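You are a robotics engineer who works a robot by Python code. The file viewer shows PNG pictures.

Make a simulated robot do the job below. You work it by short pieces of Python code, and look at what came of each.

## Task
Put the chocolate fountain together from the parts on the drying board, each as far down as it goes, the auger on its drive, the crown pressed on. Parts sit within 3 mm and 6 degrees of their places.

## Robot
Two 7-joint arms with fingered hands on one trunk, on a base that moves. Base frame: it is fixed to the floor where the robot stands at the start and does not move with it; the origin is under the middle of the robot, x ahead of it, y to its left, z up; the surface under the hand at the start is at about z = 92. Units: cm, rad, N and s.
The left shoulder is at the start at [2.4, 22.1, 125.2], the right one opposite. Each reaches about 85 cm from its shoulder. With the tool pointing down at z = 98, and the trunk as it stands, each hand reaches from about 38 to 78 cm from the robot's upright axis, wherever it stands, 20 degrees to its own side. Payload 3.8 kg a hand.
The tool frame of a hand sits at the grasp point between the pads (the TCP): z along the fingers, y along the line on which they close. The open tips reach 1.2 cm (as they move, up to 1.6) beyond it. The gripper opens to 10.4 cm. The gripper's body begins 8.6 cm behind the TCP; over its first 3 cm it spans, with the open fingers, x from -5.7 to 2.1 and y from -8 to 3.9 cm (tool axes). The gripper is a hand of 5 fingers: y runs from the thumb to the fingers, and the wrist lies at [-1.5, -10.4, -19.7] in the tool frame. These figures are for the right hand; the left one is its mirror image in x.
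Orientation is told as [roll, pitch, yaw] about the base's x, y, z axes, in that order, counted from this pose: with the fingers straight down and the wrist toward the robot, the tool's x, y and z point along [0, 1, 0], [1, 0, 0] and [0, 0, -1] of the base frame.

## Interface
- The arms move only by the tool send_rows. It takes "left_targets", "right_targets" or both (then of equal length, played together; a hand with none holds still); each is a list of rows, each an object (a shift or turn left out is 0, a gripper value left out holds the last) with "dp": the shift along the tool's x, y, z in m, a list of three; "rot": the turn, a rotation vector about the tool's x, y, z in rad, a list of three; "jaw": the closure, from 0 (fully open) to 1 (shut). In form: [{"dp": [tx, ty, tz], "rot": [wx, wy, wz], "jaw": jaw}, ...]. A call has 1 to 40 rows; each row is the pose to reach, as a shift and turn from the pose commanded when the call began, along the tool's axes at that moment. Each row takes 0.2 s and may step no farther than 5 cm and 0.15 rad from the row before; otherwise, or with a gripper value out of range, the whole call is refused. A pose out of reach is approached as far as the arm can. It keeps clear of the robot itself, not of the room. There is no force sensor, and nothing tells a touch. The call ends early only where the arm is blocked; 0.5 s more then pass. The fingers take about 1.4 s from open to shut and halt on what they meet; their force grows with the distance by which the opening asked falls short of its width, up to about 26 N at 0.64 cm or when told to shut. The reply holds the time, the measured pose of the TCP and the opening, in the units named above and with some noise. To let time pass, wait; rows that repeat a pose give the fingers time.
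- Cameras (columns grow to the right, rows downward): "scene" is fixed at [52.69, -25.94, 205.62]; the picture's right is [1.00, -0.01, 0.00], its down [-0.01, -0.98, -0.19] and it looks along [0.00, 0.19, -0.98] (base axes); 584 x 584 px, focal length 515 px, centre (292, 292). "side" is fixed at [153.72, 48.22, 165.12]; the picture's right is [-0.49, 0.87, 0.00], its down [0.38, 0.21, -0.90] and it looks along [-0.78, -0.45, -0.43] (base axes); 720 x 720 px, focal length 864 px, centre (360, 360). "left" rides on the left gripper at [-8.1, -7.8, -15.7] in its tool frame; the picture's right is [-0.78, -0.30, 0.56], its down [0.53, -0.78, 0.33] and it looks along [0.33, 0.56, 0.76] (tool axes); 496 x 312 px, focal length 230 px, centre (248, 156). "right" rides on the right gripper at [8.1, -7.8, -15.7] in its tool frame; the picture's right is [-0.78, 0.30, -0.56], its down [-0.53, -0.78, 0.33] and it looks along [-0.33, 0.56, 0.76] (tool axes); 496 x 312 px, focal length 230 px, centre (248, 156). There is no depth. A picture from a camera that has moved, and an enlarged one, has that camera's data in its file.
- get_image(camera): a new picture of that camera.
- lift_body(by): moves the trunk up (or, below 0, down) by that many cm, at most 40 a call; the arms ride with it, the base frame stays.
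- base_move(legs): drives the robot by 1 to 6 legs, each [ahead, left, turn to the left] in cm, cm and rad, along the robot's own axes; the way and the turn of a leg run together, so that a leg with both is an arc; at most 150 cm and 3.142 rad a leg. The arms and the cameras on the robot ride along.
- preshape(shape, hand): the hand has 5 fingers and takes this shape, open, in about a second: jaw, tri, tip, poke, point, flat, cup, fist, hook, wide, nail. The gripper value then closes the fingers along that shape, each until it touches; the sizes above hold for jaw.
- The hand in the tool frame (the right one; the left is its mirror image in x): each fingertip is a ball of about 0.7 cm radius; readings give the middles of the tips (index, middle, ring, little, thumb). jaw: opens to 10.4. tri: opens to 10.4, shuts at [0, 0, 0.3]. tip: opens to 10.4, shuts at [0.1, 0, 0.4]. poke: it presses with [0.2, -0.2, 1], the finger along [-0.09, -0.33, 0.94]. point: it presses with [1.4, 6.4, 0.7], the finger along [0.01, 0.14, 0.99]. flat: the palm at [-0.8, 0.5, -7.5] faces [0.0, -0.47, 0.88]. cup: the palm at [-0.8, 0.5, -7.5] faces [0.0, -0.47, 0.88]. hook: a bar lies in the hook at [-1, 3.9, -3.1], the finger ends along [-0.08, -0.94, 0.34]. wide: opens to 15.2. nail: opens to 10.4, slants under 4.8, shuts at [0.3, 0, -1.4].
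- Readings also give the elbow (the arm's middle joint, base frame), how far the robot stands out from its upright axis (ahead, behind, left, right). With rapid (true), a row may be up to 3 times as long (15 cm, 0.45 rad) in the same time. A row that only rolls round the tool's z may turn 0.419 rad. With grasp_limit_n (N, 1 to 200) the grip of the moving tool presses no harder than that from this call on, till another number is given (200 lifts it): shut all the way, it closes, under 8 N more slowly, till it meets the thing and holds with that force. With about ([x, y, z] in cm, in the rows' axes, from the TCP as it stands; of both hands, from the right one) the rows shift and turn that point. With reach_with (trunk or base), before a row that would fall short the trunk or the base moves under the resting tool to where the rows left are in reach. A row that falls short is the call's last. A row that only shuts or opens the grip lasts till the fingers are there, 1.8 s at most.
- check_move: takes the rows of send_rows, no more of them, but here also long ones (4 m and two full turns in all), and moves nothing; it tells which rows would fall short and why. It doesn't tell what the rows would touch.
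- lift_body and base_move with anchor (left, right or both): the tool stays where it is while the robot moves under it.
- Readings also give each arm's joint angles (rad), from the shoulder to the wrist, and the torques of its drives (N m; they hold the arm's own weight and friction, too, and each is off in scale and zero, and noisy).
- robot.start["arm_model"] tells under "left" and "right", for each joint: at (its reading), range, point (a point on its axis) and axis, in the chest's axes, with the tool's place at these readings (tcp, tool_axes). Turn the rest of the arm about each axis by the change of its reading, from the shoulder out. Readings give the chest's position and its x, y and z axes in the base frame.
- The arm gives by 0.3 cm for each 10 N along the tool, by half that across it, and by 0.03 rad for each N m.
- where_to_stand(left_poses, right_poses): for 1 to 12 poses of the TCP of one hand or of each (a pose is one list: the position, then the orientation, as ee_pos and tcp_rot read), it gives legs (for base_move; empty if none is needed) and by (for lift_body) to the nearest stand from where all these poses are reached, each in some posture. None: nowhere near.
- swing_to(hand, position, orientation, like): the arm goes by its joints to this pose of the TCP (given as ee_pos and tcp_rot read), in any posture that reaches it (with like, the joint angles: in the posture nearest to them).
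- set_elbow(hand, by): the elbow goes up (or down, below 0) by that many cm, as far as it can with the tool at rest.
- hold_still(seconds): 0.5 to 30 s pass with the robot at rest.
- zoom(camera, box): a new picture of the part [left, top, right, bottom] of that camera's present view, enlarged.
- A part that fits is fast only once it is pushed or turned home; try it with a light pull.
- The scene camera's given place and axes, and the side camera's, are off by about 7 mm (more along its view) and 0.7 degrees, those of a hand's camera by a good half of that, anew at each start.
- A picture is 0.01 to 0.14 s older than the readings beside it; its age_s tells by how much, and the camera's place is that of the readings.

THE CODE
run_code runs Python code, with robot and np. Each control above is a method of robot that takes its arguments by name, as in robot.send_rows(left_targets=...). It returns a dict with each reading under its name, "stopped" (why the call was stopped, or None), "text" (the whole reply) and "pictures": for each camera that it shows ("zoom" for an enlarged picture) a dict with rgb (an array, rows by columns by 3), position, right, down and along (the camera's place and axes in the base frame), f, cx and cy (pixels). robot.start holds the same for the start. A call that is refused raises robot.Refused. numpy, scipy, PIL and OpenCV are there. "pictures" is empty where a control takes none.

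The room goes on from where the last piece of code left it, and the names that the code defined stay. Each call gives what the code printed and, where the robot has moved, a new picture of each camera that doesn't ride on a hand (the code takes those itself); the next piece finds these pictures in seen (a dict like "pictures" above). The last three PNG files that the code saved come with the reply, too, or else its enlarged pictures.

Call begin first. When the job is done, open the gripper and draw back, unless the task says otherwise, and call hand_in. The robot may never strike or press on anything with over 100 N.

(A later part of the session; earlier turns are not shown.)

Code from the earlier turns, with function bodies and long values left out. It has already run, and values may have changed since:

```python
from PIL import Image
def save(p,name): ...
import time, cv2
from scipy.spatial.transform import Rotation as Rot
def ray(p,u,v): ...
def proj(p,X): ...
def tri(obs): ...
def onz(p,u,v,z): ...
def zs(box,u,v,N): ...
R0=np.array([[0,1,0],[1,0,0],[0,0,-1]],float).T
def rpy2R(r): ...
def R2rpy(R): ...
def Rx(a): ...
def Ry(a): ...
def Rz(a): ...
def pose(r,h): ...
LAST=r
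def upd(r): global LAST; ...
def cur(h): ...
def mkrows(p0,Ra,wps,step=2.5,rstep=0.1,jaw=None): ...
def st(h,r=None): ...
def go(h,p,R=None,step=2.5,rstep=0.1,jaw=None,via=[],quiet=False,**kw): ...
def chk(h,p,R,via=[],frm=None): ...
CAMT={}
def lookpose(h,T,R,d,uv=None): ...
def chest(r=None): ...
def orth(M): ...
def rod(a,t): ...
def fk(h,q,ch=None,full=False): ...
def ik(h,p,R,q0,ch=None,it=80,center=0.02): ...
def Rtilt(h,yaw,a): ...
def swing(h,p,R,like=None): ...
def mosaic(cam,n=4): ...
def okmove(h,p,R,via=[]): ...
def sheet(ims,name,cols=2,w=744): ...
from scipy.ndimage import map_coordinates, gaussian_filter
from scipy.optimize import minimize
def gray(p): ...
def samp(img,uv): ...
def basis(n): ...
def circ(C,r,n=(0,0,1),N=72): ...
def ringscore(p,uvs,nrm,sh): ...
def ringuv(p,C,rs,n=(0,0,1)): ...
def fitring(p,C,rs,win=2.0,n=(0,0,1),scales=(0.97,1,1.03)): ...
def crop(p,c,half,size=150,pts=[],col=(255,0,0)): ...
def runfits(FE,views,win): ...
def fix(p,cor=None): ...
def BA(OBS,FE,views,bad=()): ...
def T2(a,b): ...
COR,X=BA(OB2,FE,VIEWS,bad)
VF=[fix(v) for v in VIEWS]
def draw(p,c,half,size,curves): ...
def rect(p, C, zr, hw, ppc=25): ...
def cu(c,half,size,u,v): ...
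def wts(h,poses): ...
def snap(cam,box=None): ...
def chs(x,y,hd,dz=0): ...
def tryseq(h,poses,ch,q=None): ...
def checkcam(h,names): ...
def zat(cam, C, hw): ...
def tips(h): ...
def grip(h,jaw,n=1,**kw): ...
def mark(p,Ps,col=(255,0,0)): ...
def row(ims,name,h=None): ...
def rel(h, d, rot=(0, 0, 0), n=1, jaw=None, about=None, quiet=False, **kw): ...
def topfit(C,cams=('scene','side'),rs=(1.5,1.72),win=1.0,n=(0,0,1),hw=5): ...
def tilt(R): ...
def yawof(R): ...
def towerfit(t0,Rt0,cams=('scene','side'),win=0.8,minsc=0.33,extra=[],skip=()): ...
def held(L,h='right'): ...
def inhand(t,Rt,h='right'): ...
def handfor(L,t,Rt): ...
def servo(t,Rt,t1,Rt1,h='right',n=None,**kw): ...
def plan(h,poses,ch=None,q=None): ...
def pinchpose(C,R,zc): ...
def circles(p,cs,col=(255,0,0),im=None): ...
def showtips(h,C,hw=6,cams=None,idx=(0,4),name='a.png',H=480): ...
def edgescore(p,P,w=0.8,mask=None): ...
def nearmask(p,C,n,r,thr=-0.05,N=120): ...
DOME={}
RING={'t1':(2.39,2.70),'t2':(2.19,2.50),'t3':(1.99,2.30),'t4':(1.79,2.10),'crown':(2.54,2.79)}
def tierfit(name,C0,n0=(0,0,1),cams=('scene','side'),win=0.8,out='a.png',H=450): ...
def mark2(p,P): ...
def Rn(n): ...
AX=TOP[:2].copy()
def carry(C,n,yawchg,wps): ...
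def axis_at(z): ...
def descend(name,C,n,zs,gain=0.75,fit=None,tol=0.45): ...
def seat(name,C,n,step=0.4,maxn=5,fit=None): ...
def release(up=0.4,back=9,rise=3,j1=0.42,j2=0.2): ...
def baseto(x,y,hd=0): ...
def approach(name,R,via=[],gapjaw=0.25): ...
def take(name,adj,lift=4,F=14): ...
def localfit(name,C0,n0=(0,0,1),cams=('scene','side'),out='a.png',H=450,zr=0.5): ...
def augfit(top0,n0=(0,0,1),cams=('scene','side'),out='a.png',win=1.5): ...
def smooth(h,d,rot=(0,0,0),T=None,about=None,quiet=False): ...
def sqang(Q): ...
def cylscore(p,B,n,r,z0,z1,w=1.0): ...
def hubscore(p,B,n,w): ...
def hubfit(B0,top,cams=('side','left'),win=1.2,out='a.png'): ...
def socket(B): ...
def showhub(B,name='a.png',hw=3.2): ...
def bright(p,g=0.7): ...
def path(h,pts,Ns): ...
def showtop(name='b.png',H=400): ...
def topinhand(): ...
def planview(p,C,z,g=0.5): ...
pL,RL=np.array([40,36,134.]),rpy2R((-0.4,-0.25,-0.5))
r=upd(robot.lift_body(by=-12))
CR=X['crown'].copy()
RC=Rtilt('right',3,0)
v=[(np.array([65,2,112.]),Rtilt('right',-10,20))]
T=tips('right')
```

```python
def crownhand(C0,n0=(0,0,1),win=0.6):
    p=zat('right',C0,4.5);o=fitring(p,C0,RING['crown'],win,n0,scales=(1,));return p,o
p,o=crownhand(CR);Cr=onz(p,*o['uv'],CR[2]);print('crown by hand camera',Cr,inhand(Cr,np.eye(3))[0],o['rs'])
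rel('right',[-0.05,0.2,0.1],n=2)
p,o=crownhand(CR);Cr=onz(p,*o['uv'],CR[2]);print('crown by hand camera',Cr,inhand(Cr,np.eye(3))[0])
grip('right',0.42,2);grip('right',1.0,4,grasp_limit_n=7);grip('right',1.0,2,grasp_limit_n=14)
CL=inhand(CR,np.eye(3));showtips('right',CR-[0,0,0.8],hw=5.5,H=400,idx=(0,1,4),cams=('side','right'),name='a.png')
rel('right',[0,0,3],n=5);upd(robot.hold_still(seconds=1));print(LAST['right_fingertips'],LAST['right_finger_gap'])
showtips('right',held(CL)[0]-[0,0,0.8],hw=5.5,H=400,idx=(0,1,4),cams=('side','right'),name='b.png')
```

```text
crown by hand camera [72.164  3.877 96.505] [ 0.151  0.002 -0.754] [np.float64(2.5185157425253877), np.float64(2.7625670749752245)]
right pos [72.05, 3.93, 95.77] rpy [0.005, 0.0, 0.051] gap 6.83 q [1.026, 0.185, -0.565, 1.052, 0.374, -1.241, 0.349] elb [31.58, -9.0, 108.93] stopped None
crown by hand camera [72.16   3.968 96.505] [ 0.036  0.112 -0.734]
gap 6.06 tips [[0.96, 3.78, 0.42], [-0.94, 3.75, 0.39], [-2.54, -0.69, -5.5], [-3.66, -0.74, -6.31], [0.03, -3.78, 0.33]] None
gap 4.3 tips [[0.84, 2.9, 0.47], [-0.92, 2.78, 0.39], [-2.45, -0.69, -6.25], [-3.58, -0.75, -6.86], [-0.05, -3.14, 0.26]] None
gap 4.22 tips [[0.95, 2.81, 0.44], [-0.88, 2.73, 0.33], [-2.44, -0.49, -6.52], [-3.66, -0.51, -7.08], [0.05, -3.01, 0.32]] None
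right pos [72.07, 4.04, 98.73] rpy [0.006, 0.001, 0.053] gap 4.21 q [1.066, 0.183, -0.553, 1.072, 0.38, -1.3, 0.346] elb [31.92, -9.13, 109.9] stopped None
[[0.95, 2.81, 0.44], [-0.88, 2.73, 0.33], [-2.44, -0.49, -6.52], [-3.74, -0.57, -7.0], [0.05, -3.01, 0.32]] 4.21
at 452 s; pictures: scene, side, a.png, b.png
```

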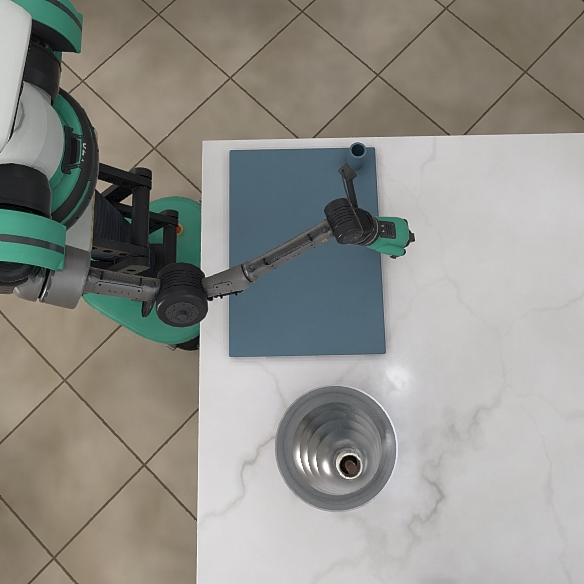

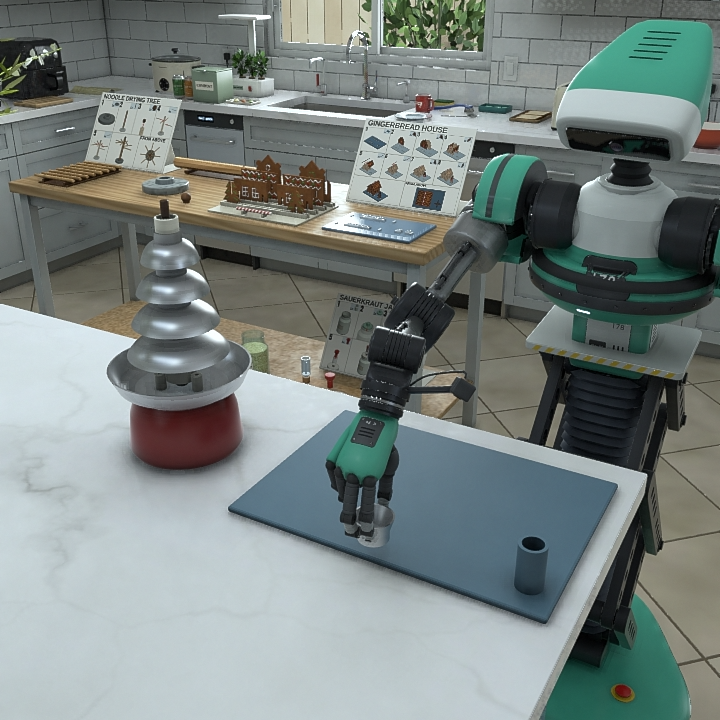

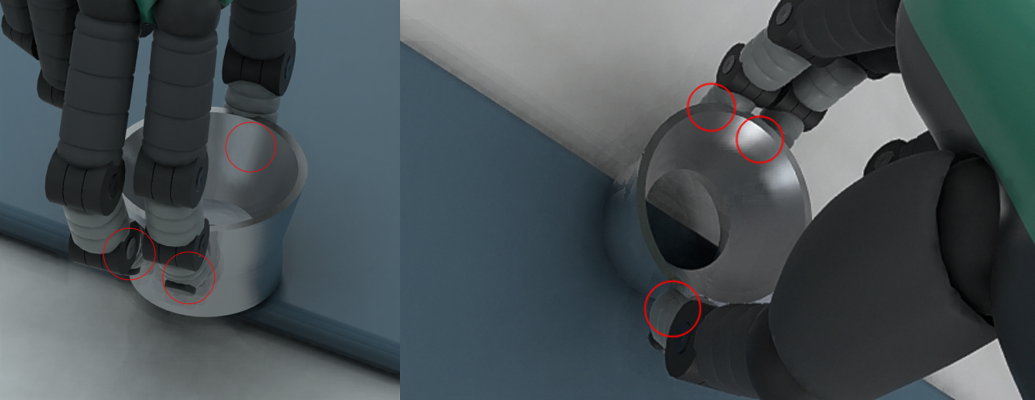

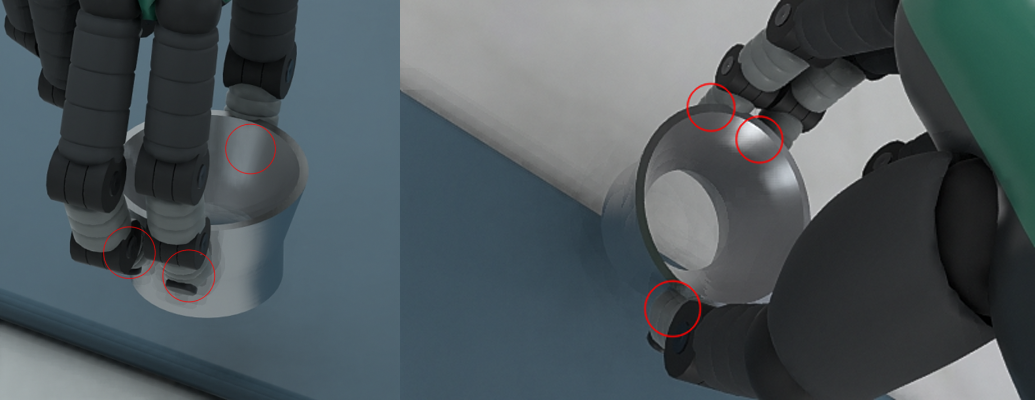

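```python
up=np.array([0,0,1.])
best=max((edgescore(VF[12],circ(CR-up*h,r,N=120))+edgescore(VF[13],circ(CR-up*h,r,N=120),mask=~nearmask(VF[13],CR-up*h,up,r,-0.45)),r,h) for r in np.arange(1.3,1.6,0.02) for h in np.arange(1.8,2.5,0.03));print('lip',best);LIP=best[1:]
best=max((sum(edgescore(VF[k],circ(CR-up*h,r,N=120),mask=nearmask(VF[k],CR-up*h,up,r,0.1)) for k in (13,3,5,7,10)),r,h) for r in np.arange(2.0,2.3,0.02) for h in np.arange(3.2,3.8,0.03));print('bottom',best);DOME['crown']=best[1:]
def crownpts(p,C,n):
    rb,hb=DOME['crown'];d=p['position']-C;d/=np.linalg.norm(d);out=[]
    if d@n>0.1: out+=[(circ(C,r,n,120),None,0.5) for r in RING['crown']]
    else: out+=[(circ(C,RING['crown'][1],n,120),nearmask(p,C,n,2.8,-0.05),0.7)]
    if d@n>0.7: out.append((circ(C-n*LIP[1],LIP[0],n,120),None,0.7))
    if d@n<0.93: out.append((circ(C-n*hb,rb,n,120),nearmask(p,C-n*hb,n,rb,0.1) if abs(d@n)<0.7 else (circ(np.zeros(3),1,n,120)@d>0.35),0.8))
    return out
def sidescore(p,C,n,w):
    d=p['position']-C;d/=np.linalg.norm(d)
    return 0.6*cylscore(p,C-n*DOME['crown'][1],n,DOME['crown'][0],0.1,1.1,w) if abs(d@n)<0.7 else 0
def crownfit1(p,C0,n0,win=0.5):
    # offset across the view only
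    ax=np.arange(-win,win+.01,0.05);wpx=max(1,0.035*p['f']/((C0-p['position'])@p['along']));pts=crownpts(p,C0,n0)
    sc=lambda x,w: sum(k*edgescore(p,P+x[0]*p['right']+x[1]*p['down'],w,m) for P,m,k in pts)+sidescore(p,C0+x[0]*p['right']+x[1]*p['down'],n0,w)
    x=max(([a,b] for a in ax for b in ax),key=lambda x:sc(x,wpx))
    o=minimize(lambda x:-sc(x,1.5),x,method='Nelder-Mead',options=dict(initial_simplex=np.array(x)+np.array([[0,0],[.03,0],[0,.03]]),xatol=0.002));return C0+o.x[0]*p['right']+o.x[1]*p['down']
def crownfit(C0,n0,cams=('side','right'),out='a.png',H=440,tiltwin=6):
    n0=np.array(n0,float);pics=[zat(c,C0-n0*1.7,4.2) for c in cams]
    def sc(p,C,n,w): return sum(k*edgescore(p,P,w,m) for P,m,k in crownpts(p,C,n))+sidescore(p,C,n,w)
    Cs=[crownfit1(p,C0,n0) for p in pics];C1,e=tri([(p,*proj(p,c)) for p,c in zip(pics,Cs)])
    # shared tilt, a free shift across each view
    def par(x):
        n=n0+np.r_[x[:2]*0.25,0];n/=np.linalg.norm(n)
        return n,[Cs[i]+x[2+2*i]*p['right']+x[3+2*i]*p['down']+(n-n0)*1.0 for i,p in enumerate(pics)]
    def f(x,w):
        n,cs=par(x);return -sum(sc(p,c,n,w) for p,c in zip(pics,cs))
    tw=np.radians(tiltwin)*4;g=[np.r_[a,b,np.zeros(2*len(pics))] for a in np.linspace(-tw,tw,13) for b in np.linspace(-tw,tw,13)]
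    bestx=None
    for x in sorted(g,key=lambda x:f(x,4))[:3]:
        for w,sz in((3,0.06),(1.5,0.03)):
            o=minimize(f,x,args=(w,),method='Nelder-Mead',options=dict(initial_simplex=np.vstack([x,x+np.eye(len(x))*sz]),xatol=0.003,fatol=1e-4));x=o.x
        if bestx is None or o.fun<bestx[0]: bestx=(o.fun,x)
    n,cs=par(bestx[1]);C,e=tri([(p,*proj(p,c)) for p,c in zip(pics,cs)]);print('crown top',C,'rays',e,'tilt',np.degrees(n[:2]),'score',round(-bestx[0],2))
    if out: row([mark2(p,np.vstack([(P if m is None else P[m])[::3] for P,m,k in crownpts(p,c,n)])) for p,c in zip(pics,cs)],out,H)
    return C,n,pics,cs
C,n,pics,cs=crownfit(held(CL)[0],up)
```

```text
lip (np.float32(0.8359959), np.float64(1.4400000000000002), np.float64(2.1900000000000004))
bottom (np.float32(1.5443335), np.float64(2.14), np.float64(3.409999999999999))
crown top [71.829  4.061 99.499] rays [0.008 0.008] tilt [-0.096  0.102] score 1.89
at 452 s; pictures: a.png
```

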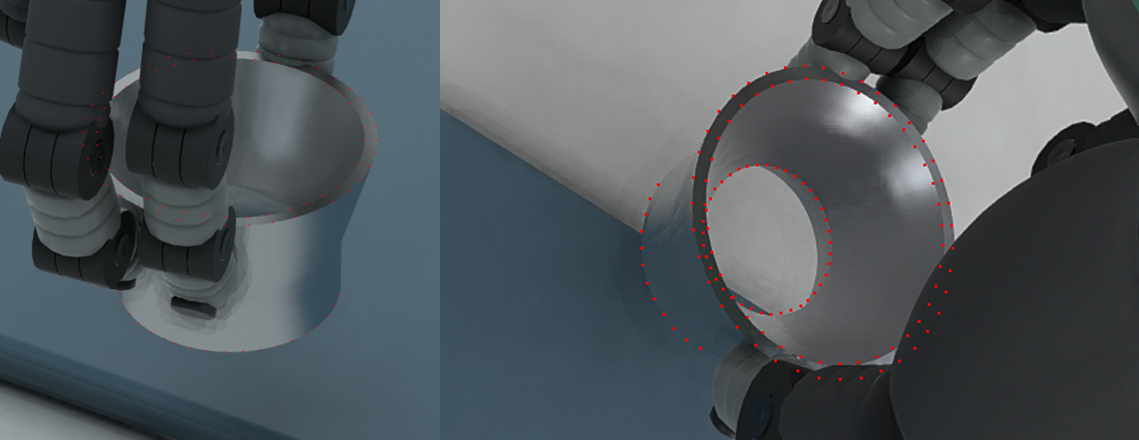

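```python
CL=inhand(C,Rn(n))
smooth('right',[-8,-4,22]);r=upd(robot.lift_body(by=12));st('right')
p,_=cur('right');smooth('right',[-2,-6,138.2-held(CL)[0][2]])
baseto(-1,-2)
t_,R_=held(CL);print(t_,np.degrees(R_[:2,2]))
smooth('right',np.r_[AX,137.5]-t_,np.degrees(Rot.from_matrix(Rn(R_[:,2]).T).as_rotvec()));upd(robot.hold_still(seconds=0.7))
t_,R_=held(CL);print(t_,LAST['right_fingertips'],LAST['right_finger_gap'])
C,n,pics,cs=crownfit(t_,R_[:,2],tiltwin=3)
res=[]
for roll in (0,-0.4,-0.8):
  for pitch in (-0.7,-1.0,-1.3):
    for yaw in (-1.3,-1.0,-0.7):
      for uv in ((330,80),(420,120)):
        R=Rz(np.degrees(yaw))@Ry(np.degrees(pitch))@R0@Rz(np.degrees(roll));p=lookpose('left',np.r_[AX,131],R,42,uv=uv);cam=p+R@CAMT['left'][0];v=np.r_[AX,131]-cam
        el=np.degrees(np.arcsin(v[2]/42));az=np.degrees(np.arctan2(v[1],v[0]))
        if not(-8<el<14 and -85<az<-45): continue
        q,e,er,mg=ik('left',p,R,LAST['left_joint angles'],None,30)
        if e<0.1: res.append((mg,el,az,roll,pitch,yaw,p,cam,q,R))
res.sort(key=lambda r:-r[0])
for r_ in res[:5]: print([np.round(x,2) for x in r_[:-1]])
```

```text
right pos [64.0, 0.01, 120.89] rpy [0.006, 0.001, 0.053] gap 4.22 q [1.302, 0.302, -0.433, 1.429, 0.534, -1.854, 0.354] elb [33.64, -13.01, 116.95] stopped None
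right pos [64.11, 0.11, 132.69] rpy [0.006, 0.003, 0.053] gap 4.18 q [1.243, 0.225, -0.363, 1.346, 0.429, -1.831, 0.278] elb [32.48, -10.42, 128.91] stopped None
right pos [62.08, -5.96, 137.38] rpy [0.006, 0.0, 0.051] gap 4.18 q [1.318, 0.316, -0.286, 1.354, 0.489, -1.925, 0.188] elb [32.15, -13.45, 131.17] stopped None
base [-0.99, -2.2, -0.0] None
[ 57.62  -24.966 138.289] [-0.045  0.22 ]
right pos [60.33, -37.24, 136.64] rpy [0.004, 0.002, 0.05] gap 4.18 q [1.382, 0.469, -0.215, 1.091, 0.534, -1.787, -0.072] elb [26.64, -36.76, 133.23] stopped None
[ 60.1   -37.226 137.449] [[0.95, 2.81, 0.44], [-0.88, 2.73, 0.33], [-2.55, -0.4, -6.61], [-3.7, -0.58, -7.11], [0.07, -3.05, 0.24]] 4.18
crown top [ 60.19  -37.276 137.427] rays [0.085 0.085] tilt [-0.106  0.32 ] score 2.27
[np.float64(0.94), np.float64(10.24), np.float64(-63.26), np.float64(-0.4), np.float64(-1.3), np.float64(-1.0), array([ 59.15,  -8.42, 123.24]), array([ 41.51,  -0.43, 123.54]), array([ 1.03,  0.54, -1.31,  1.5 ,  1.49,  0.43,  0.  ])]
[np.float64(0.89), np.float64(-6.59), np.float64(-70.19), np.float64(-0.8), np.float64(-1.0), np.float64(-1.3), array([ 60.33,  -7.65, 127.01]), array([ 45.96,   1.91, 135.82]), array([ 1.04,  0.49, -0.95,  1.5 ,  1.25, -0.36,  0.47])]
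[np.float64(0.82), np.float64(-6.86), np.float64(-63.21), np.float64(-0.4), np.float64(-1.0), np.float64(-1.0), array([ 58.51,  -7.42, 130.94]), array([ 41.31,  -0.12, 136.02]), array([ 0.96,  0.5 , -0.86,  1.7 ,  0.69, -0.38,  0.66])]
[np.float64(0.81), np.float64(6.83), np.float64(-63.53), np.int64(0), np.float64(-1.0), np.float64(-1.0), array([ 57.79, -10.34, 124.1 ]), array([ 41.52,  -0.02, 126.01]), array([ 0.86,  0.41, -0.85,  1.52,  1.76, -0.31, -0.84])]
[np.float64(0.7), np.float64(6.44), np.float64(-65.96), np.float64(-0.4), np.float64(-1.0), np.float64(-1.3), array([ 57.38, -11.29, 121.21]), array([ 43.1 ,   0.77, 126.29]), array([ 0.79,  0.3 , -0.74,  1.39,  1.83, -0.48, -0.72])]
at 467 s; pictures: scene, side, a.png
```

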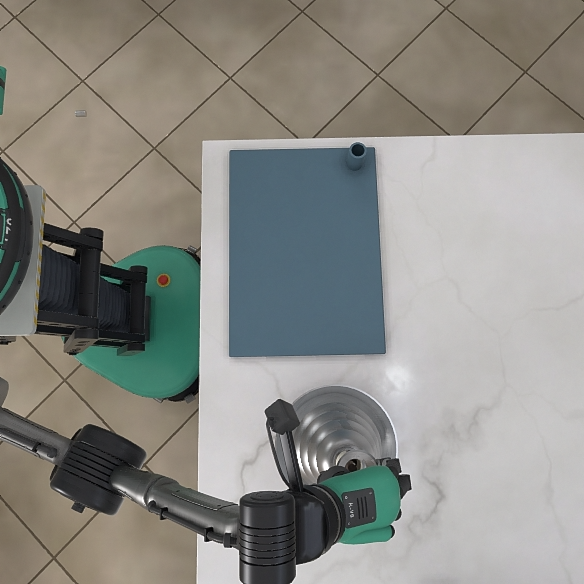

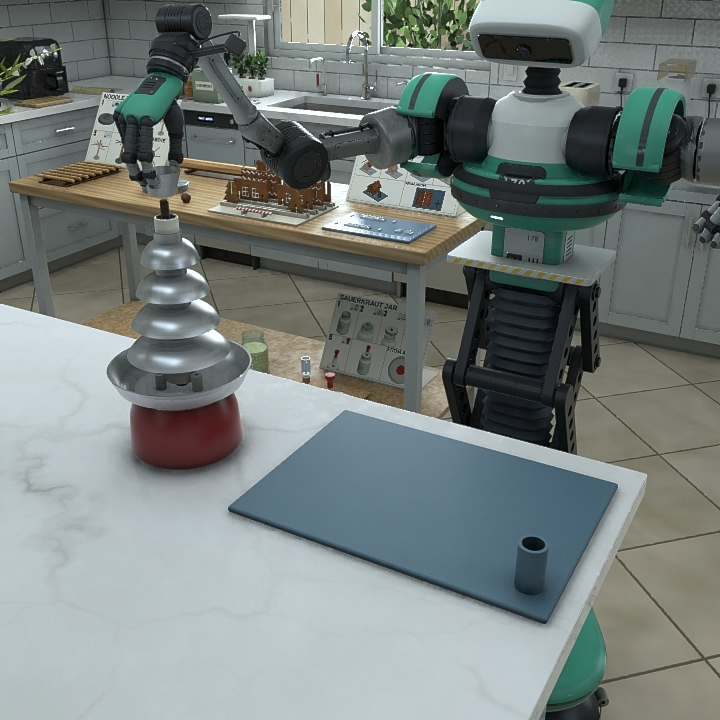

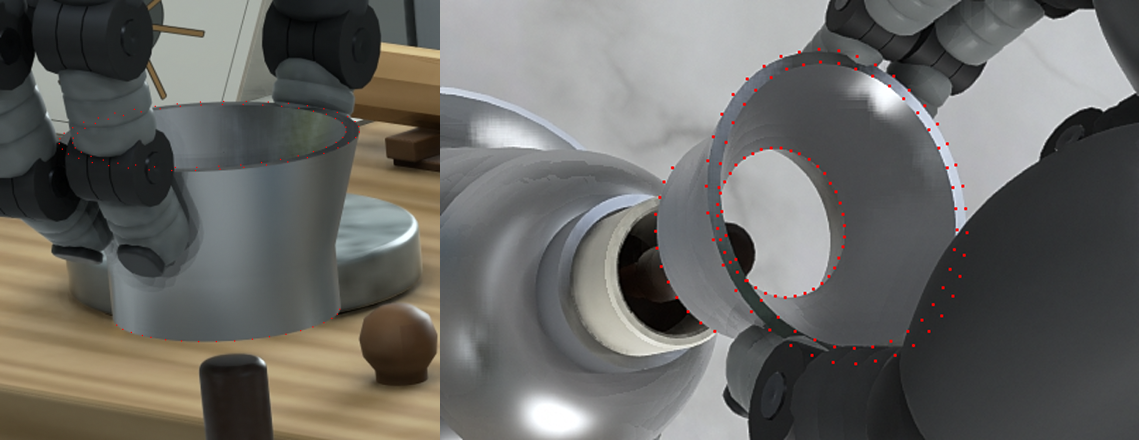

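```python
_,_,_,_,_,_,pL,_,_,RL=res[2];pL=pL+[0,1,-2]
v=[(np.array([52,15,131.]),rpy2R((-0.4,-0.6,-0.8)))]
if okmove('left',pL,RL,via=v): go('left',pL,RL,via=v,step=2.5,rstep=0.1)
upd(robot.hold_still(seconds=0.5));st('right')
def levelview(zr=(126,138),ppc=45,name='a.png',hw=4):
    ps=[zat(c,np.r_[AX,np.mean(zr)],(zr[1]-zr[0])/2+1) for c in('side','left')]
    ims=[rect(p,AX,zr,hw,ppc) for p in ps]
    if name: Image.fromarray(np.hstack([(255*(i/255.)**0.75).astype(np.uint8) for i in ims])).save(name)
    return ps
ps=levelview()
```

```text
left pos [58.57, -6.57, 128.91] rpy [-0.547, -0.89, -0.338] gap 10.38 q [0.855, 0.471, -0.77, 1.696, 0.791, -0.38, 0.469] elb [21.91, 31.72, 119.71] stopped None
  err [ 0.056 -0.146 -0.026] 0.0048
right pos [60.31, -37.24, 136.63] rpy [0.004, 0.002, 0.05] gap 4.18 q [1.379, 0.469, -0.213, 1.096, 0.534, -1.787, -0.07] elb [26.58, -36.59, 133.41] stopped None
at 473 s; pictures: scene, side, a.png
```

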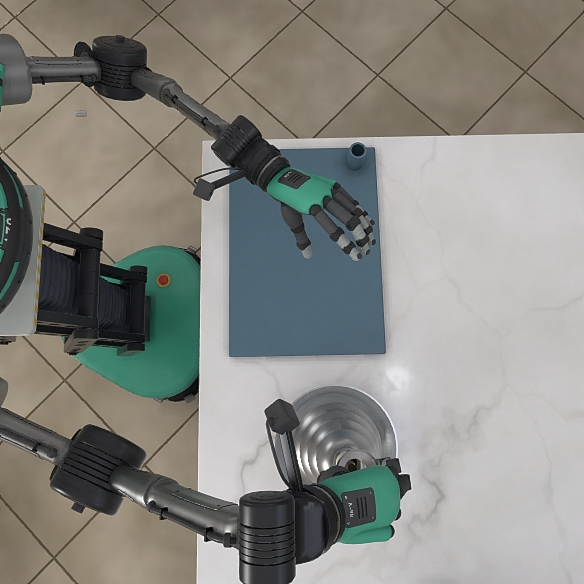

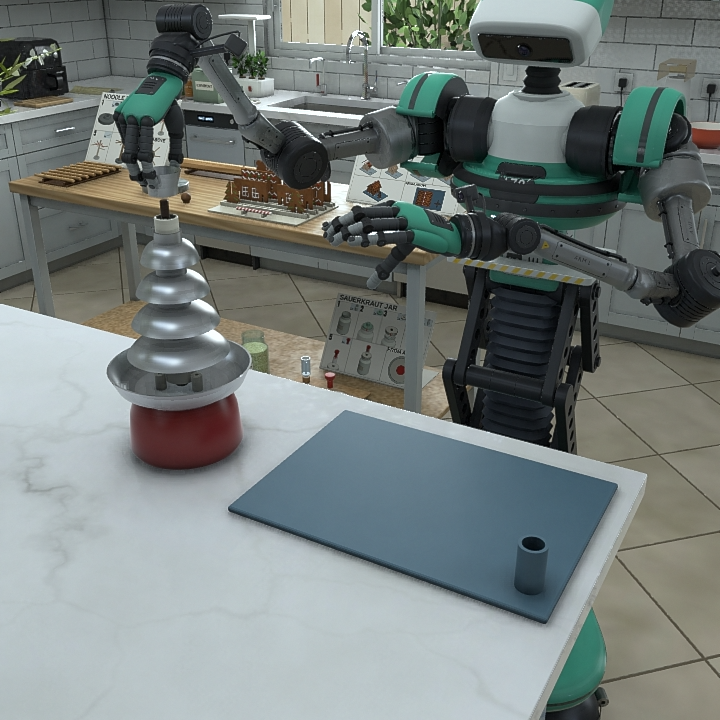

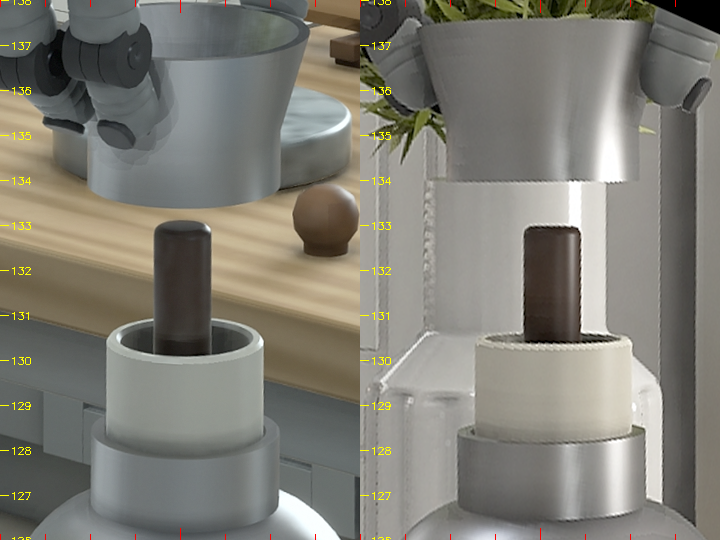

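```python
def rectg(p,zs,xs):
    d=np.r_[AX-p['position'][:2],0];d/=np.linalg.norm(d);a=np.array([d[1],-d[0],0])
    G=np.r_[AX,0]+xs[None,:,None]*a+zs[:,None,None]*up;uv=proj(p,G);rgb=np.asarray(p['rgb']).astype(np.float32)
    return np.stack([samp(gaussian_filter(np.log(rgb[...,c]+25),0.6),uv) for c in range(3)],-1),a[:2]
def edgepair(p,z0,z1,r,win=0.6):
    xs=np.arange(-3.6,3.6,0.01);im,a=rectg(p,np.linspace(z0,z1,15),xs)
    g=np.sqrt(np.linalg.norm(im[:,4:]-im[:,:-4],axis=-1)).mean(0);x=xs[2:-2]
    cs=np.arange(-win,win,0.005);best=max(((np.interp(cs-rr,x,g)+np.interp(cs+rr,x,g)).max(),cs[(np.interp(cs-rr,x,g)+np.interp(cs+rr,x,g)).argmax()],rr) for rr in np.arange(r-0.04,r+0.041,0.01))
    return best[1],a
def crownoff(zb,name='a.png',zr=(126,137),tz=(128.9,129.9)):
    ps=levelview(zr,name=name);A=[];b=[];tw=[]
    for p in ps:
        c,a=edgepair(p,zb+0.15,zb+0.75,2.15);t,_=edgepair(p,*tz,1.735);A.append(a);b.append(c-t);tw.append(t)
    off=np.linalg.solve(A,b);print('crown minus tower',off,'lateral',np.round(b,3),'tower lateral',np.round(tw,3));return off
off=crownoff(134.0);zb=134.02
for z in (132.2,131.1):
    path('right',[np.r_[-0.85*off,0],np.r_[-0.85*off,z-zb]],[2,4]);zb=z;upd(robot.hold_still(seconds=0.5));off=crownoff(zb)
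for i in range(3):
    if np.linalg.norm(off)<0.07: break
    path('right',[np.r_[-0.7*off,-0.08]],[2]);zb-=0.08;upd(robot.hold_still(seconds=0.5));off=crownoff(zb)
print(LAST['right_joint torques'])
```

```text
crown minus tower [0.494 0.434] lateral [-0.015 -0.635] tower lateral [0.095 0.285]
right pos [59.79, -37.7, 134.78] rpy [0.004, 0.002, 0.05] gap 4.18 q [1.307, 0.489, -0.192, 1.161, 0.546, -1.784, -0.063] elb [25.99, -37.26, 131.51] stopped None
crown minus tower [-0.214 -0.232] lateral [-0.025  0.295] tower lateral [0.095 0.285]
right pos [60.04, -37.38, 133.64] rpy [0.004, 0.002, 0.05] gap 4.18 q [1.272, 0.489, -0.187, 1.185, 0.548, -1.77, -0.056] elb [25.92, -37.17, 130.71] stopped None
crown minus tower [-0.062  0.045] lateral [0.075 0.035] tower lateral [0.095 0.275]
right pos [60.05, -37.46, 133.66] rpy [0.004, 0.002, 0.05] gap 4.18 q [1.276, 0.489, -0.187, 1.178, 0.548, -1.768, -0.059] elb [25.92, -37.17, 130.71] stopped None
crown minus tower [ 0.014 -0.062] lateral [-0.055  0.015] tower lateral [0.095 0.285]
[16.98, 1.72, 1.75, 5.81, 0.13, 0.89, 0.11]
at 478 s; pictures: scene, side, a.png
```

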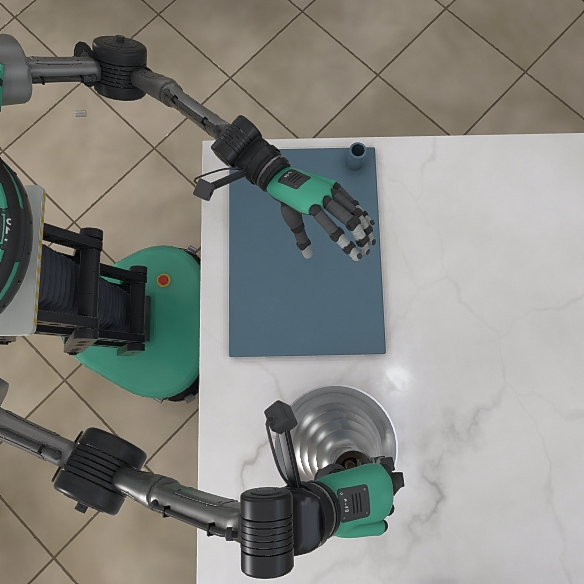

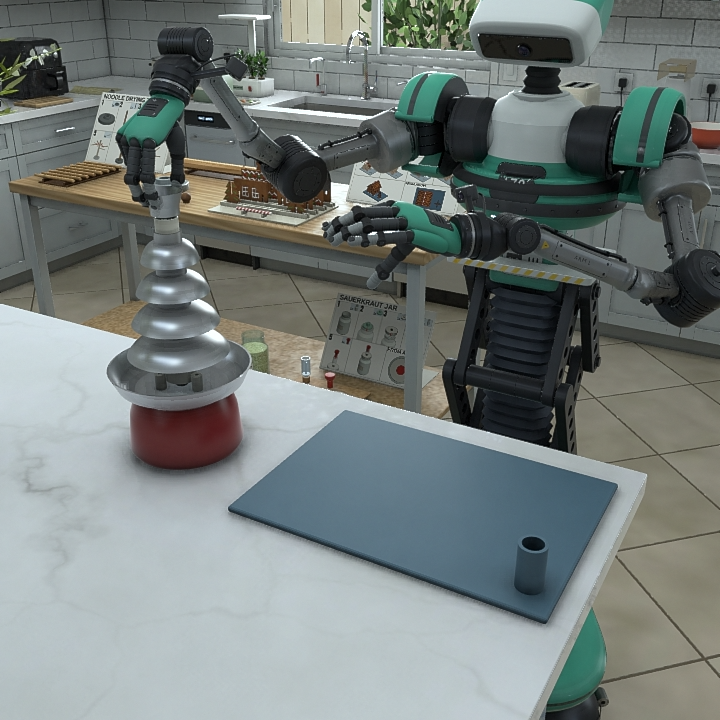

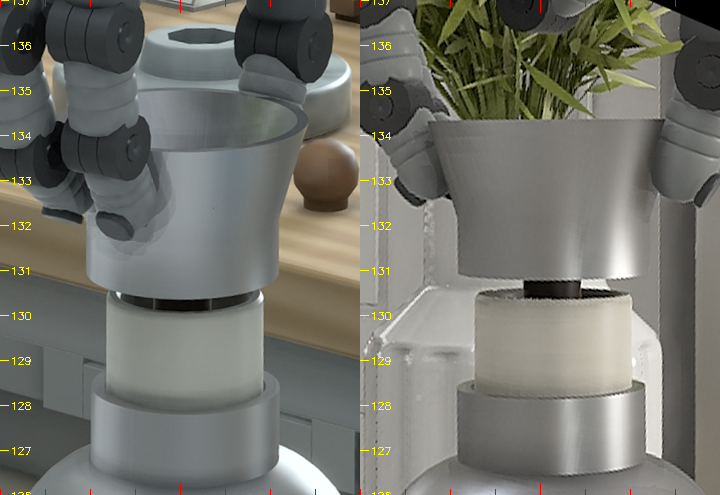

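```python
def crownz(ps,zg,win=0.7):
    out=[]
    for p in ps:
        D=np.linalg.norm(p['position'][:2]-AX);zc=p['position'][2];f=lambda z:zc+(z-zc)*D/(D-2.15)
        zs=np.arange(zg-win,zg+win,0.01);im,a=rectg(p,f(zs),np.linspace(-0.3,0.6,12))
        g=np.linalg.norm(im[4:]-im[:-4],axis=-1).mean(1);out.append(zs[2:-2][g.argmax()])
    return np.array(out)
def force(h='right',ref=None):
    q=LAST[h+'_joint angles'];p,R,P,A=fk(h,q,None,True);J=np.cross(A,p-P)/100;dt=np.array(LAST[h+'_joint torques'])-ref
    return np.linalg.lstsq(J,-dt,rcond=None)[0]
TQ0=np.array(LAST['right_joint torques'])
def press(dz,zg,corr=np.zeros(2)):
    rel('right',np.r_[corr,-dz],n=2,quiet=True);upd(robot.hold_still(seconds=0.6))
    ps=levelview((126,137));z=crownz(ps,zg);print('hand',LAST['right_ee_pos'],LAST['right_tcp_rot'],'crown bottom',z,'F',force(ref=TQ0),'gap',LAST['right_finger_gap']);
    return z,crownoff(z.mean(),name=None,tz=(128.8,129.0))
z,off=press(0.4,130.6,-0.5*off)
z,off=press(0.4,130.3)
z,off=press(0.4,130.0)
```

```text
hand [60.09, -37.55, 133.2] [0.004, 0.002, 0.05] crown bottom [130.62 130.59] F [-0.71   0.428  0.572] gap 4.17
crown minus tower [-0.023 -0.055] lateral [-0.025  0.045] tower lateral [0.095 0.285]
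hand [59.97, -37.47, 132.88] [0.004, 0.002, 0.05] crown bottom [130.15 130.12] F [ 0.001  0.427 -0.122] gap 4.17
crown minus tower [-0.021 -0.013] lateral [0.005 0.025] tower lateral [0.095 0.285]
hand [59.91, -37.36, 132.41] [0.004, 0.001, 0.05] crown bottom [129.83 129.79] F [0.852 0.732 1.453] gap 4.13
crown minus tower [-0.112 -0.056] lateral [0.035 0.125] tower lateral [0.135 0.305]
at 482 s; pictures: scene, side, a.png
```

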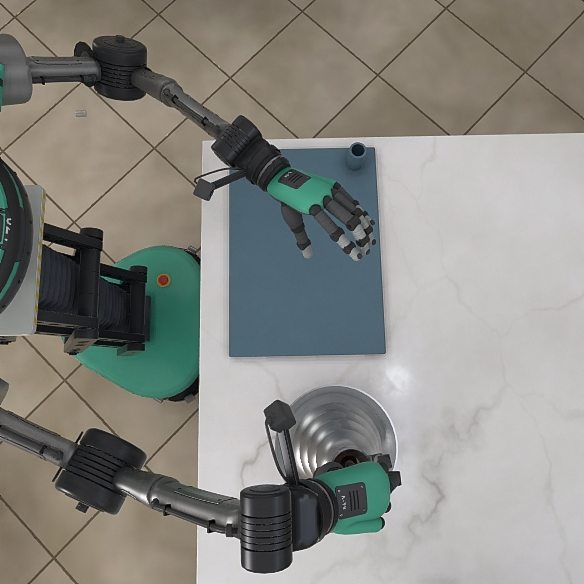

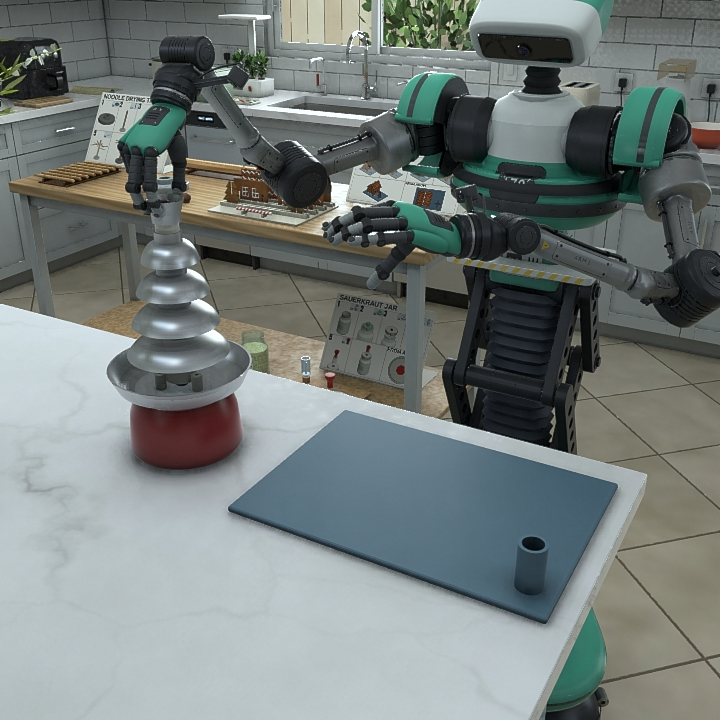

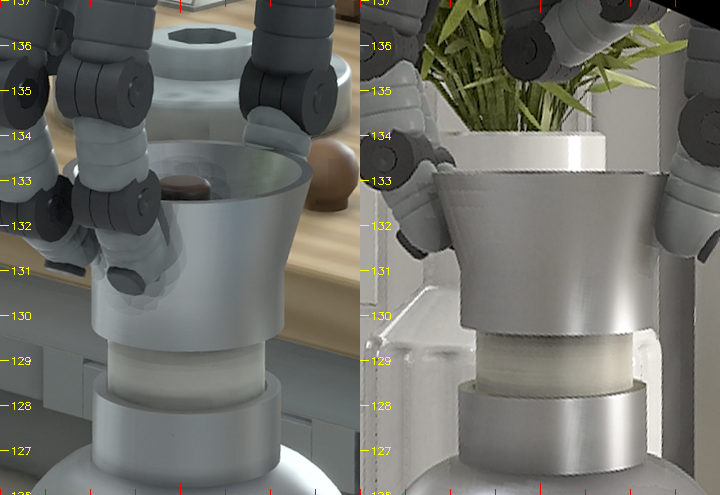

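```python
z,off=press(0.3,129.6,np.array([0.08,0.0]))
for i in range(4):
    if force(ref=TQ0)[2]>11: break
    z,off=press(0.3,129.5)
print(LAST['right_fingertips'])
```

```text
hand [60.08, -37.47, 132.19] [0.004, 0.002, 0.05] crown bottom [129.52 129.5 ] F [-0.832 -0.2    0.365] gap 4.18
crown minus tower [-0.009  0.053] lateral [ 0.045 -0.015] tower lateral [0.105 0.285]
hand [60.16, -37.38, 131.88] [0.004, 0.002, 0.05] crown bottom [129.31 129.28] F [-0.985  0.481  1.702] gap 4.17
crown minus tower [ 0.051 -0.001] lateral [-0.035 -0.045] tower lateral [0.095 0.285]
hand [60.07, -37.42, 131.81] [0.003, -0.004, 0.05] crown bottom [129.33 129.47] F [-0.158  1.326  5.678] gap 4.16
crown minus tower [-0.002 -0.008] lateral [-0.005  0.005] tower lateral [0.105 0.295]
hand [60.1, -37.43, 131.62] [0.002, -0.004, 0.051] crown bottom [129.33 129.47] F [0.404 1.594 5.679] gap 4.13
crown minus tower [ 0.006 -0.001] lateral [-0.005 -0.005] tower lateral [0.105 0.295]
hand [60.05, -37.31, 131.29] [0.002, -0.004, 0.051] crown bottom [129.33 129.47] F [-0.076  1.643  5.792] gap 4.04
crown minus tower [-0.022  0.055] lateral [ 0.055 -0.005] tower lateral [0.095 0.295]
[[0.92, 2.59, 0.46], [-0.8, 2.58, 0.24], [-2.55, -0.4, -6.61], [-3.7, -0.58, -7.11], [0.06, -2.79, 0.36]]
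at 488 s; pictures: scene, side, a.png
```

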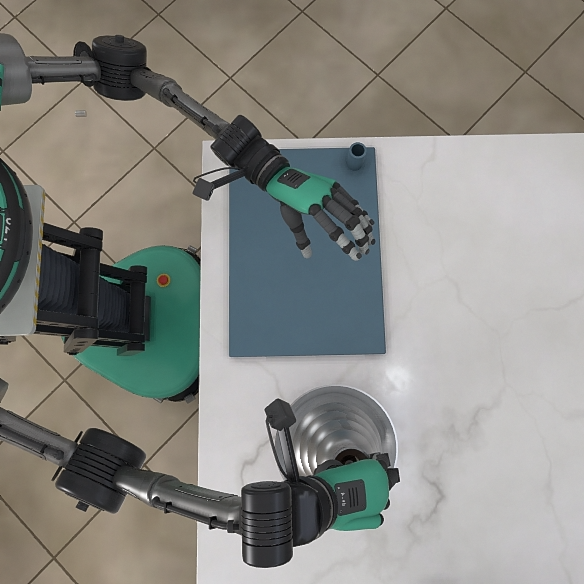

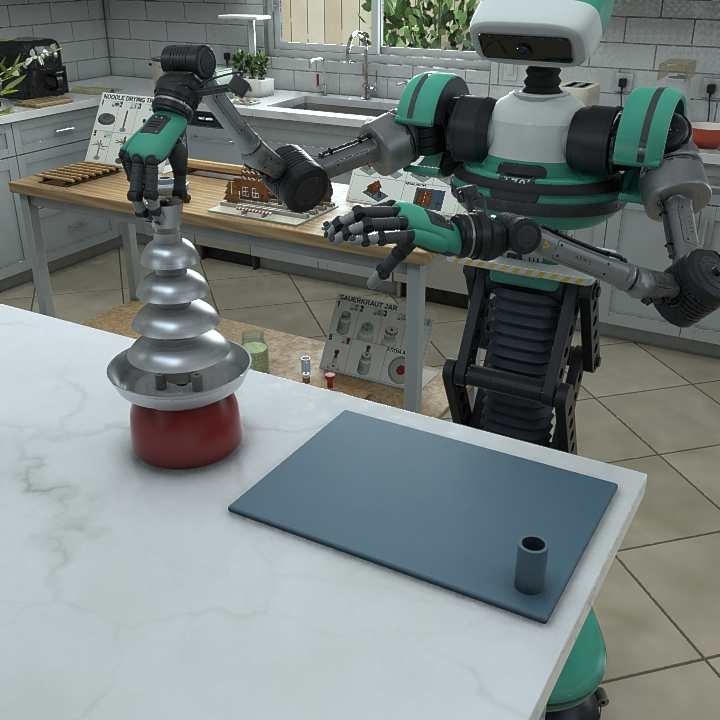

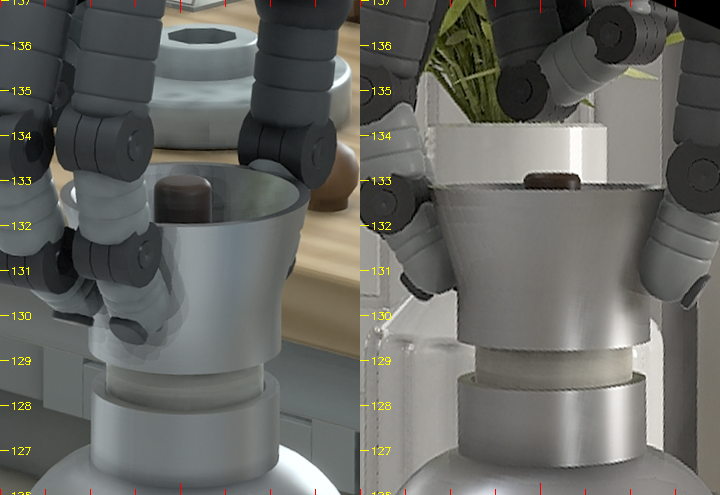

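```python
rel('right',[0,0,0.35],n=1,quiet=True);grip('right',0.45,2);grip('right',0.3,1)
rel('right',[0,0,3.2],n=4);grip('right',0.66,3)
upd(robot.hold_still(seconds=0.5))
ps=levelview((127,138));print(crownz(ps,129.4),tips('right')[[0,1,4]]-np.r_[AX,132.74])
showtips('right',np.r_[AX,133],hw=4.5,H=400,idx=(0,1,4),cams=('side','left','right'),name='b.png')
```

```text
gap 5.64 tips [[0.94, 3.47, 0.34], [-0.94, 3.42, 0.24], [-2.47, -0.82, -5.73], [-3.63, -0.9, -6.27], [-0.11, -3.67, 0.35]] None
gap 7.21 tips [[0.92, 4.36, 0.34], [-0.89, 4.3, 0.26], [-2.45, -0.67, -5.56], [-3.62, -0.86, -6.18], [0.05, -4.51, 0.31]] None
right pos [60.08, -37.36, 134.53] rpy [0.004, 0.002, 0.051] gap 7.22 q [1.306, 0.483, -0.194, 1.155, 0.543, -1.775, -0.063] elb [26.27, -37.13, 131.61] stopped None
gap 3.65 tips [[0.91, 2.49, 0.4], [-0.86, 2.58, 0.39], [-2.45, -0.67, -5.56], [-3.62, -0.86, -6.18], [0.02, -2.52, 0.33]] None
[129.34 129.4 ] [[ 2.453  1.025  1.349]
 [ 2.633 -0.738  1.351]
 [-2.505 -0.119  1.425]]
at 495 s; pictures: scene, side, a.png, b.png
```

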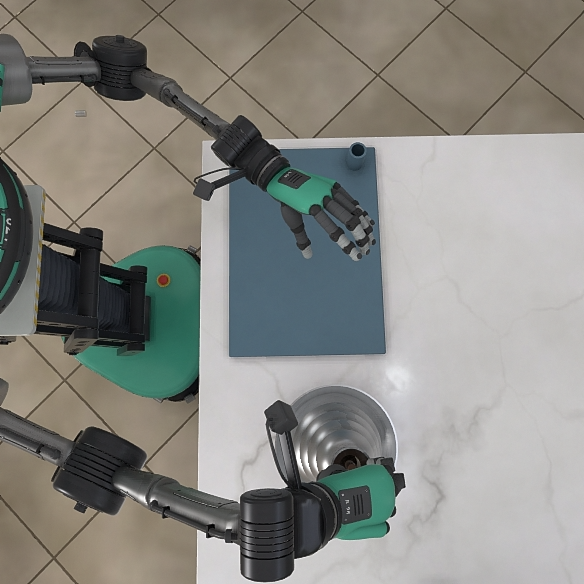

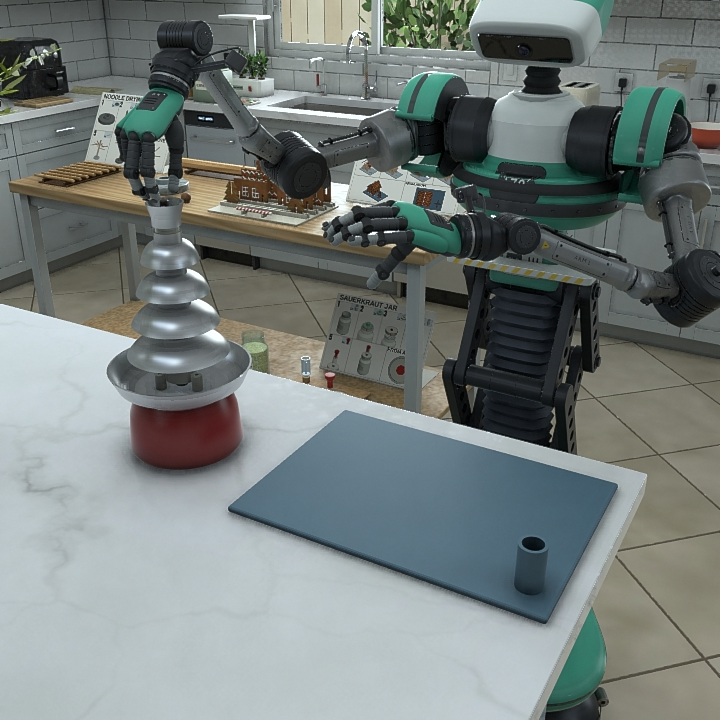

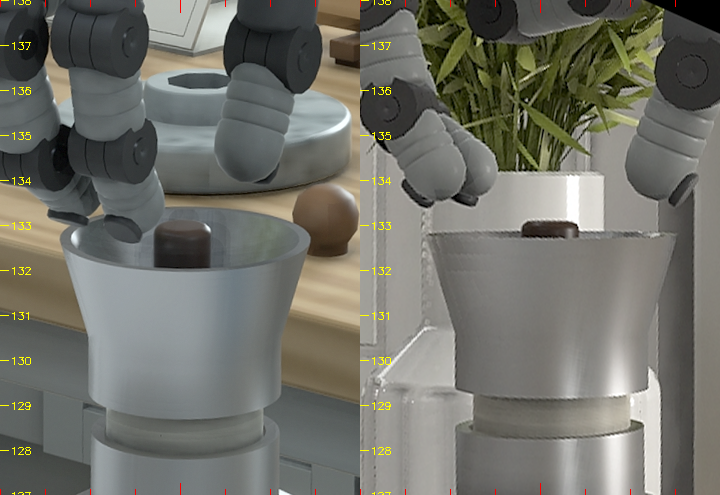

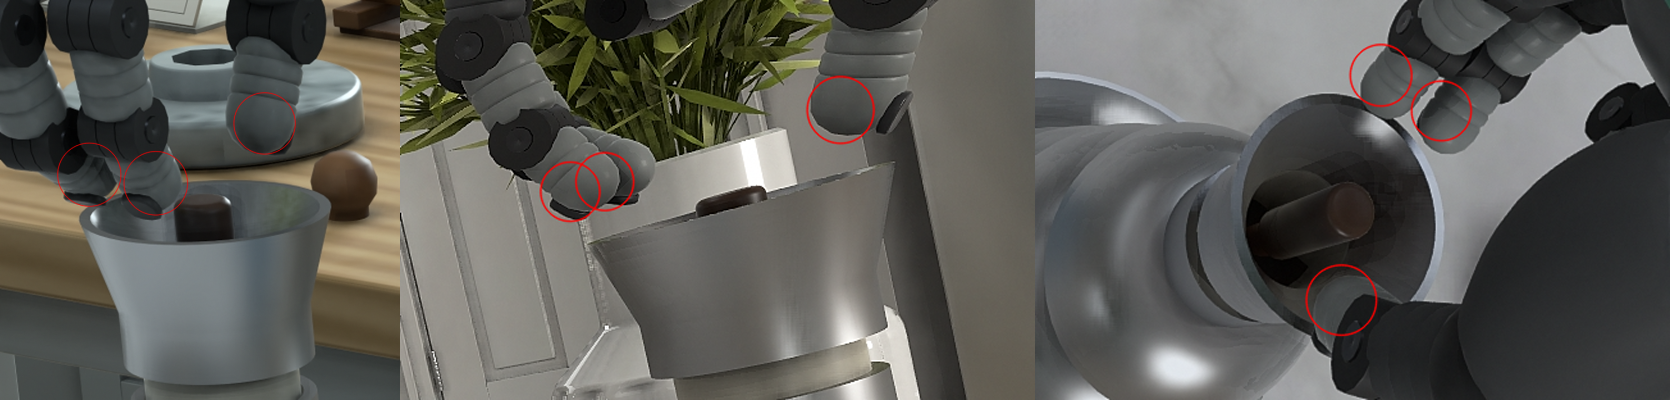

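```python
z,off=press(0.5,129.2,np.array([0.05,0]));TQ0=np.array(LAST['right_joint torques'])
for i in range(9):
    z,off=press(0.3,129.1);F=force(ref=TQ0);print('   tips',LAST['right_fingertips'][0],LAST['right_fingertips'][1],LAST['right_fingertips'][4])
    if F[2]>21 or np.linalg.norm(F[:2])>7 or LAST['stopped']: break
```

```text
hand [60.15, -37.46, 133.88] [0.004, 0.002, 0.051] crown bottom [129.33 129.42] F [-0.402  0.417  0.381] gap 3.64
crown minus tower [0.002 0.008] lateral [ 0.005 -0.005] tower lateral [0.095 0.255]
hand [60.09, -37.55, 133.97] [0.001, -0.003, 0.051] crown bottom [129.33 129.4 ] F [-0.228  0.147  3.101] gap 3.65
crown minus tower [0.002 0.008] lateral [ 0.005 -0.005] tower lateral [0.095 0.255]
   tips [0.91, 2.49, 0.4] [-0.86, 2.58, 0.39] [0.02, -2.52, 0.33]
hand [60.05, -37.34, 133.86] [0.002, -0.001, 0.051] crown bottom [129.33 129.52] F [0.295 0.833 7.479] gap 3.57
crown minus tower [0.002 0.008] lateral [ 0.005 -0.005] tower lateral [0.095 0.115]
   tips [0.92, 2.37, 0.45] [-0.86, 2.58, 0.39] [-0.07, -2.54, 0.34]
hand [60.09, -37.45, 133.88] [0.004, -0.015, 0.05] crown bottom [129.31 129.25] F [ 1.114 -0.742 10.623] gap 3.58
crown minus tower [-0.006  0.001] lateral [0.005 0.005] tower lateral [0.075 0.065]
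   tips [0.92, 2.37, 0.45] [-0.89, 2.4, 0.34] [0.12, -2.54, 0.26]
hand [59.91, -37.49, 133.84] [0.003, -0.022, 0.049] crown bottom [129.33 129.25] F [ 1.882 -1.643 15.616] gap 3.44
crown minus tower [-0.002 -0.008] lateral [-0.005  0.005] tower lateral [0.105 0.155]
   tips [0.92, 2.38, 0.39] [-0.92, 2.51, 0.42] [-0.07, -2.51, 0.27]
hand [59.87, -37.49, 133.8] [-0.002, -0.027, 0.049] crown bottom [129.33 129.21] F [ 2.603 -1.955 18.571] gap 3.62
crown minus tower [-0.006  0.001] lateral [0.005 0.005] tower lateral [0.105 0.175]
   tips [0.94, 2.53, 0.36] [-0.92, 2.51, 0.42] [-0.07, -2.51, 0.27]
hand [59.84, -37.43, 133.66] [0.005, -0.035, 0.048] crown bottom [129.33 129.31] F [ 2.273 -0.796 23.582] gap 3.53
crown minus tower [-0.001 -0.008] lateral [-0.005  0.005] tower lateral [0.105 0.255]
   tips [0.82, 2.69, 0.34] [-0.94, 2.0, 0.27] [-0.04, -2.43, 0.17]
at 504 s; pictures: scene, side, a.png
```

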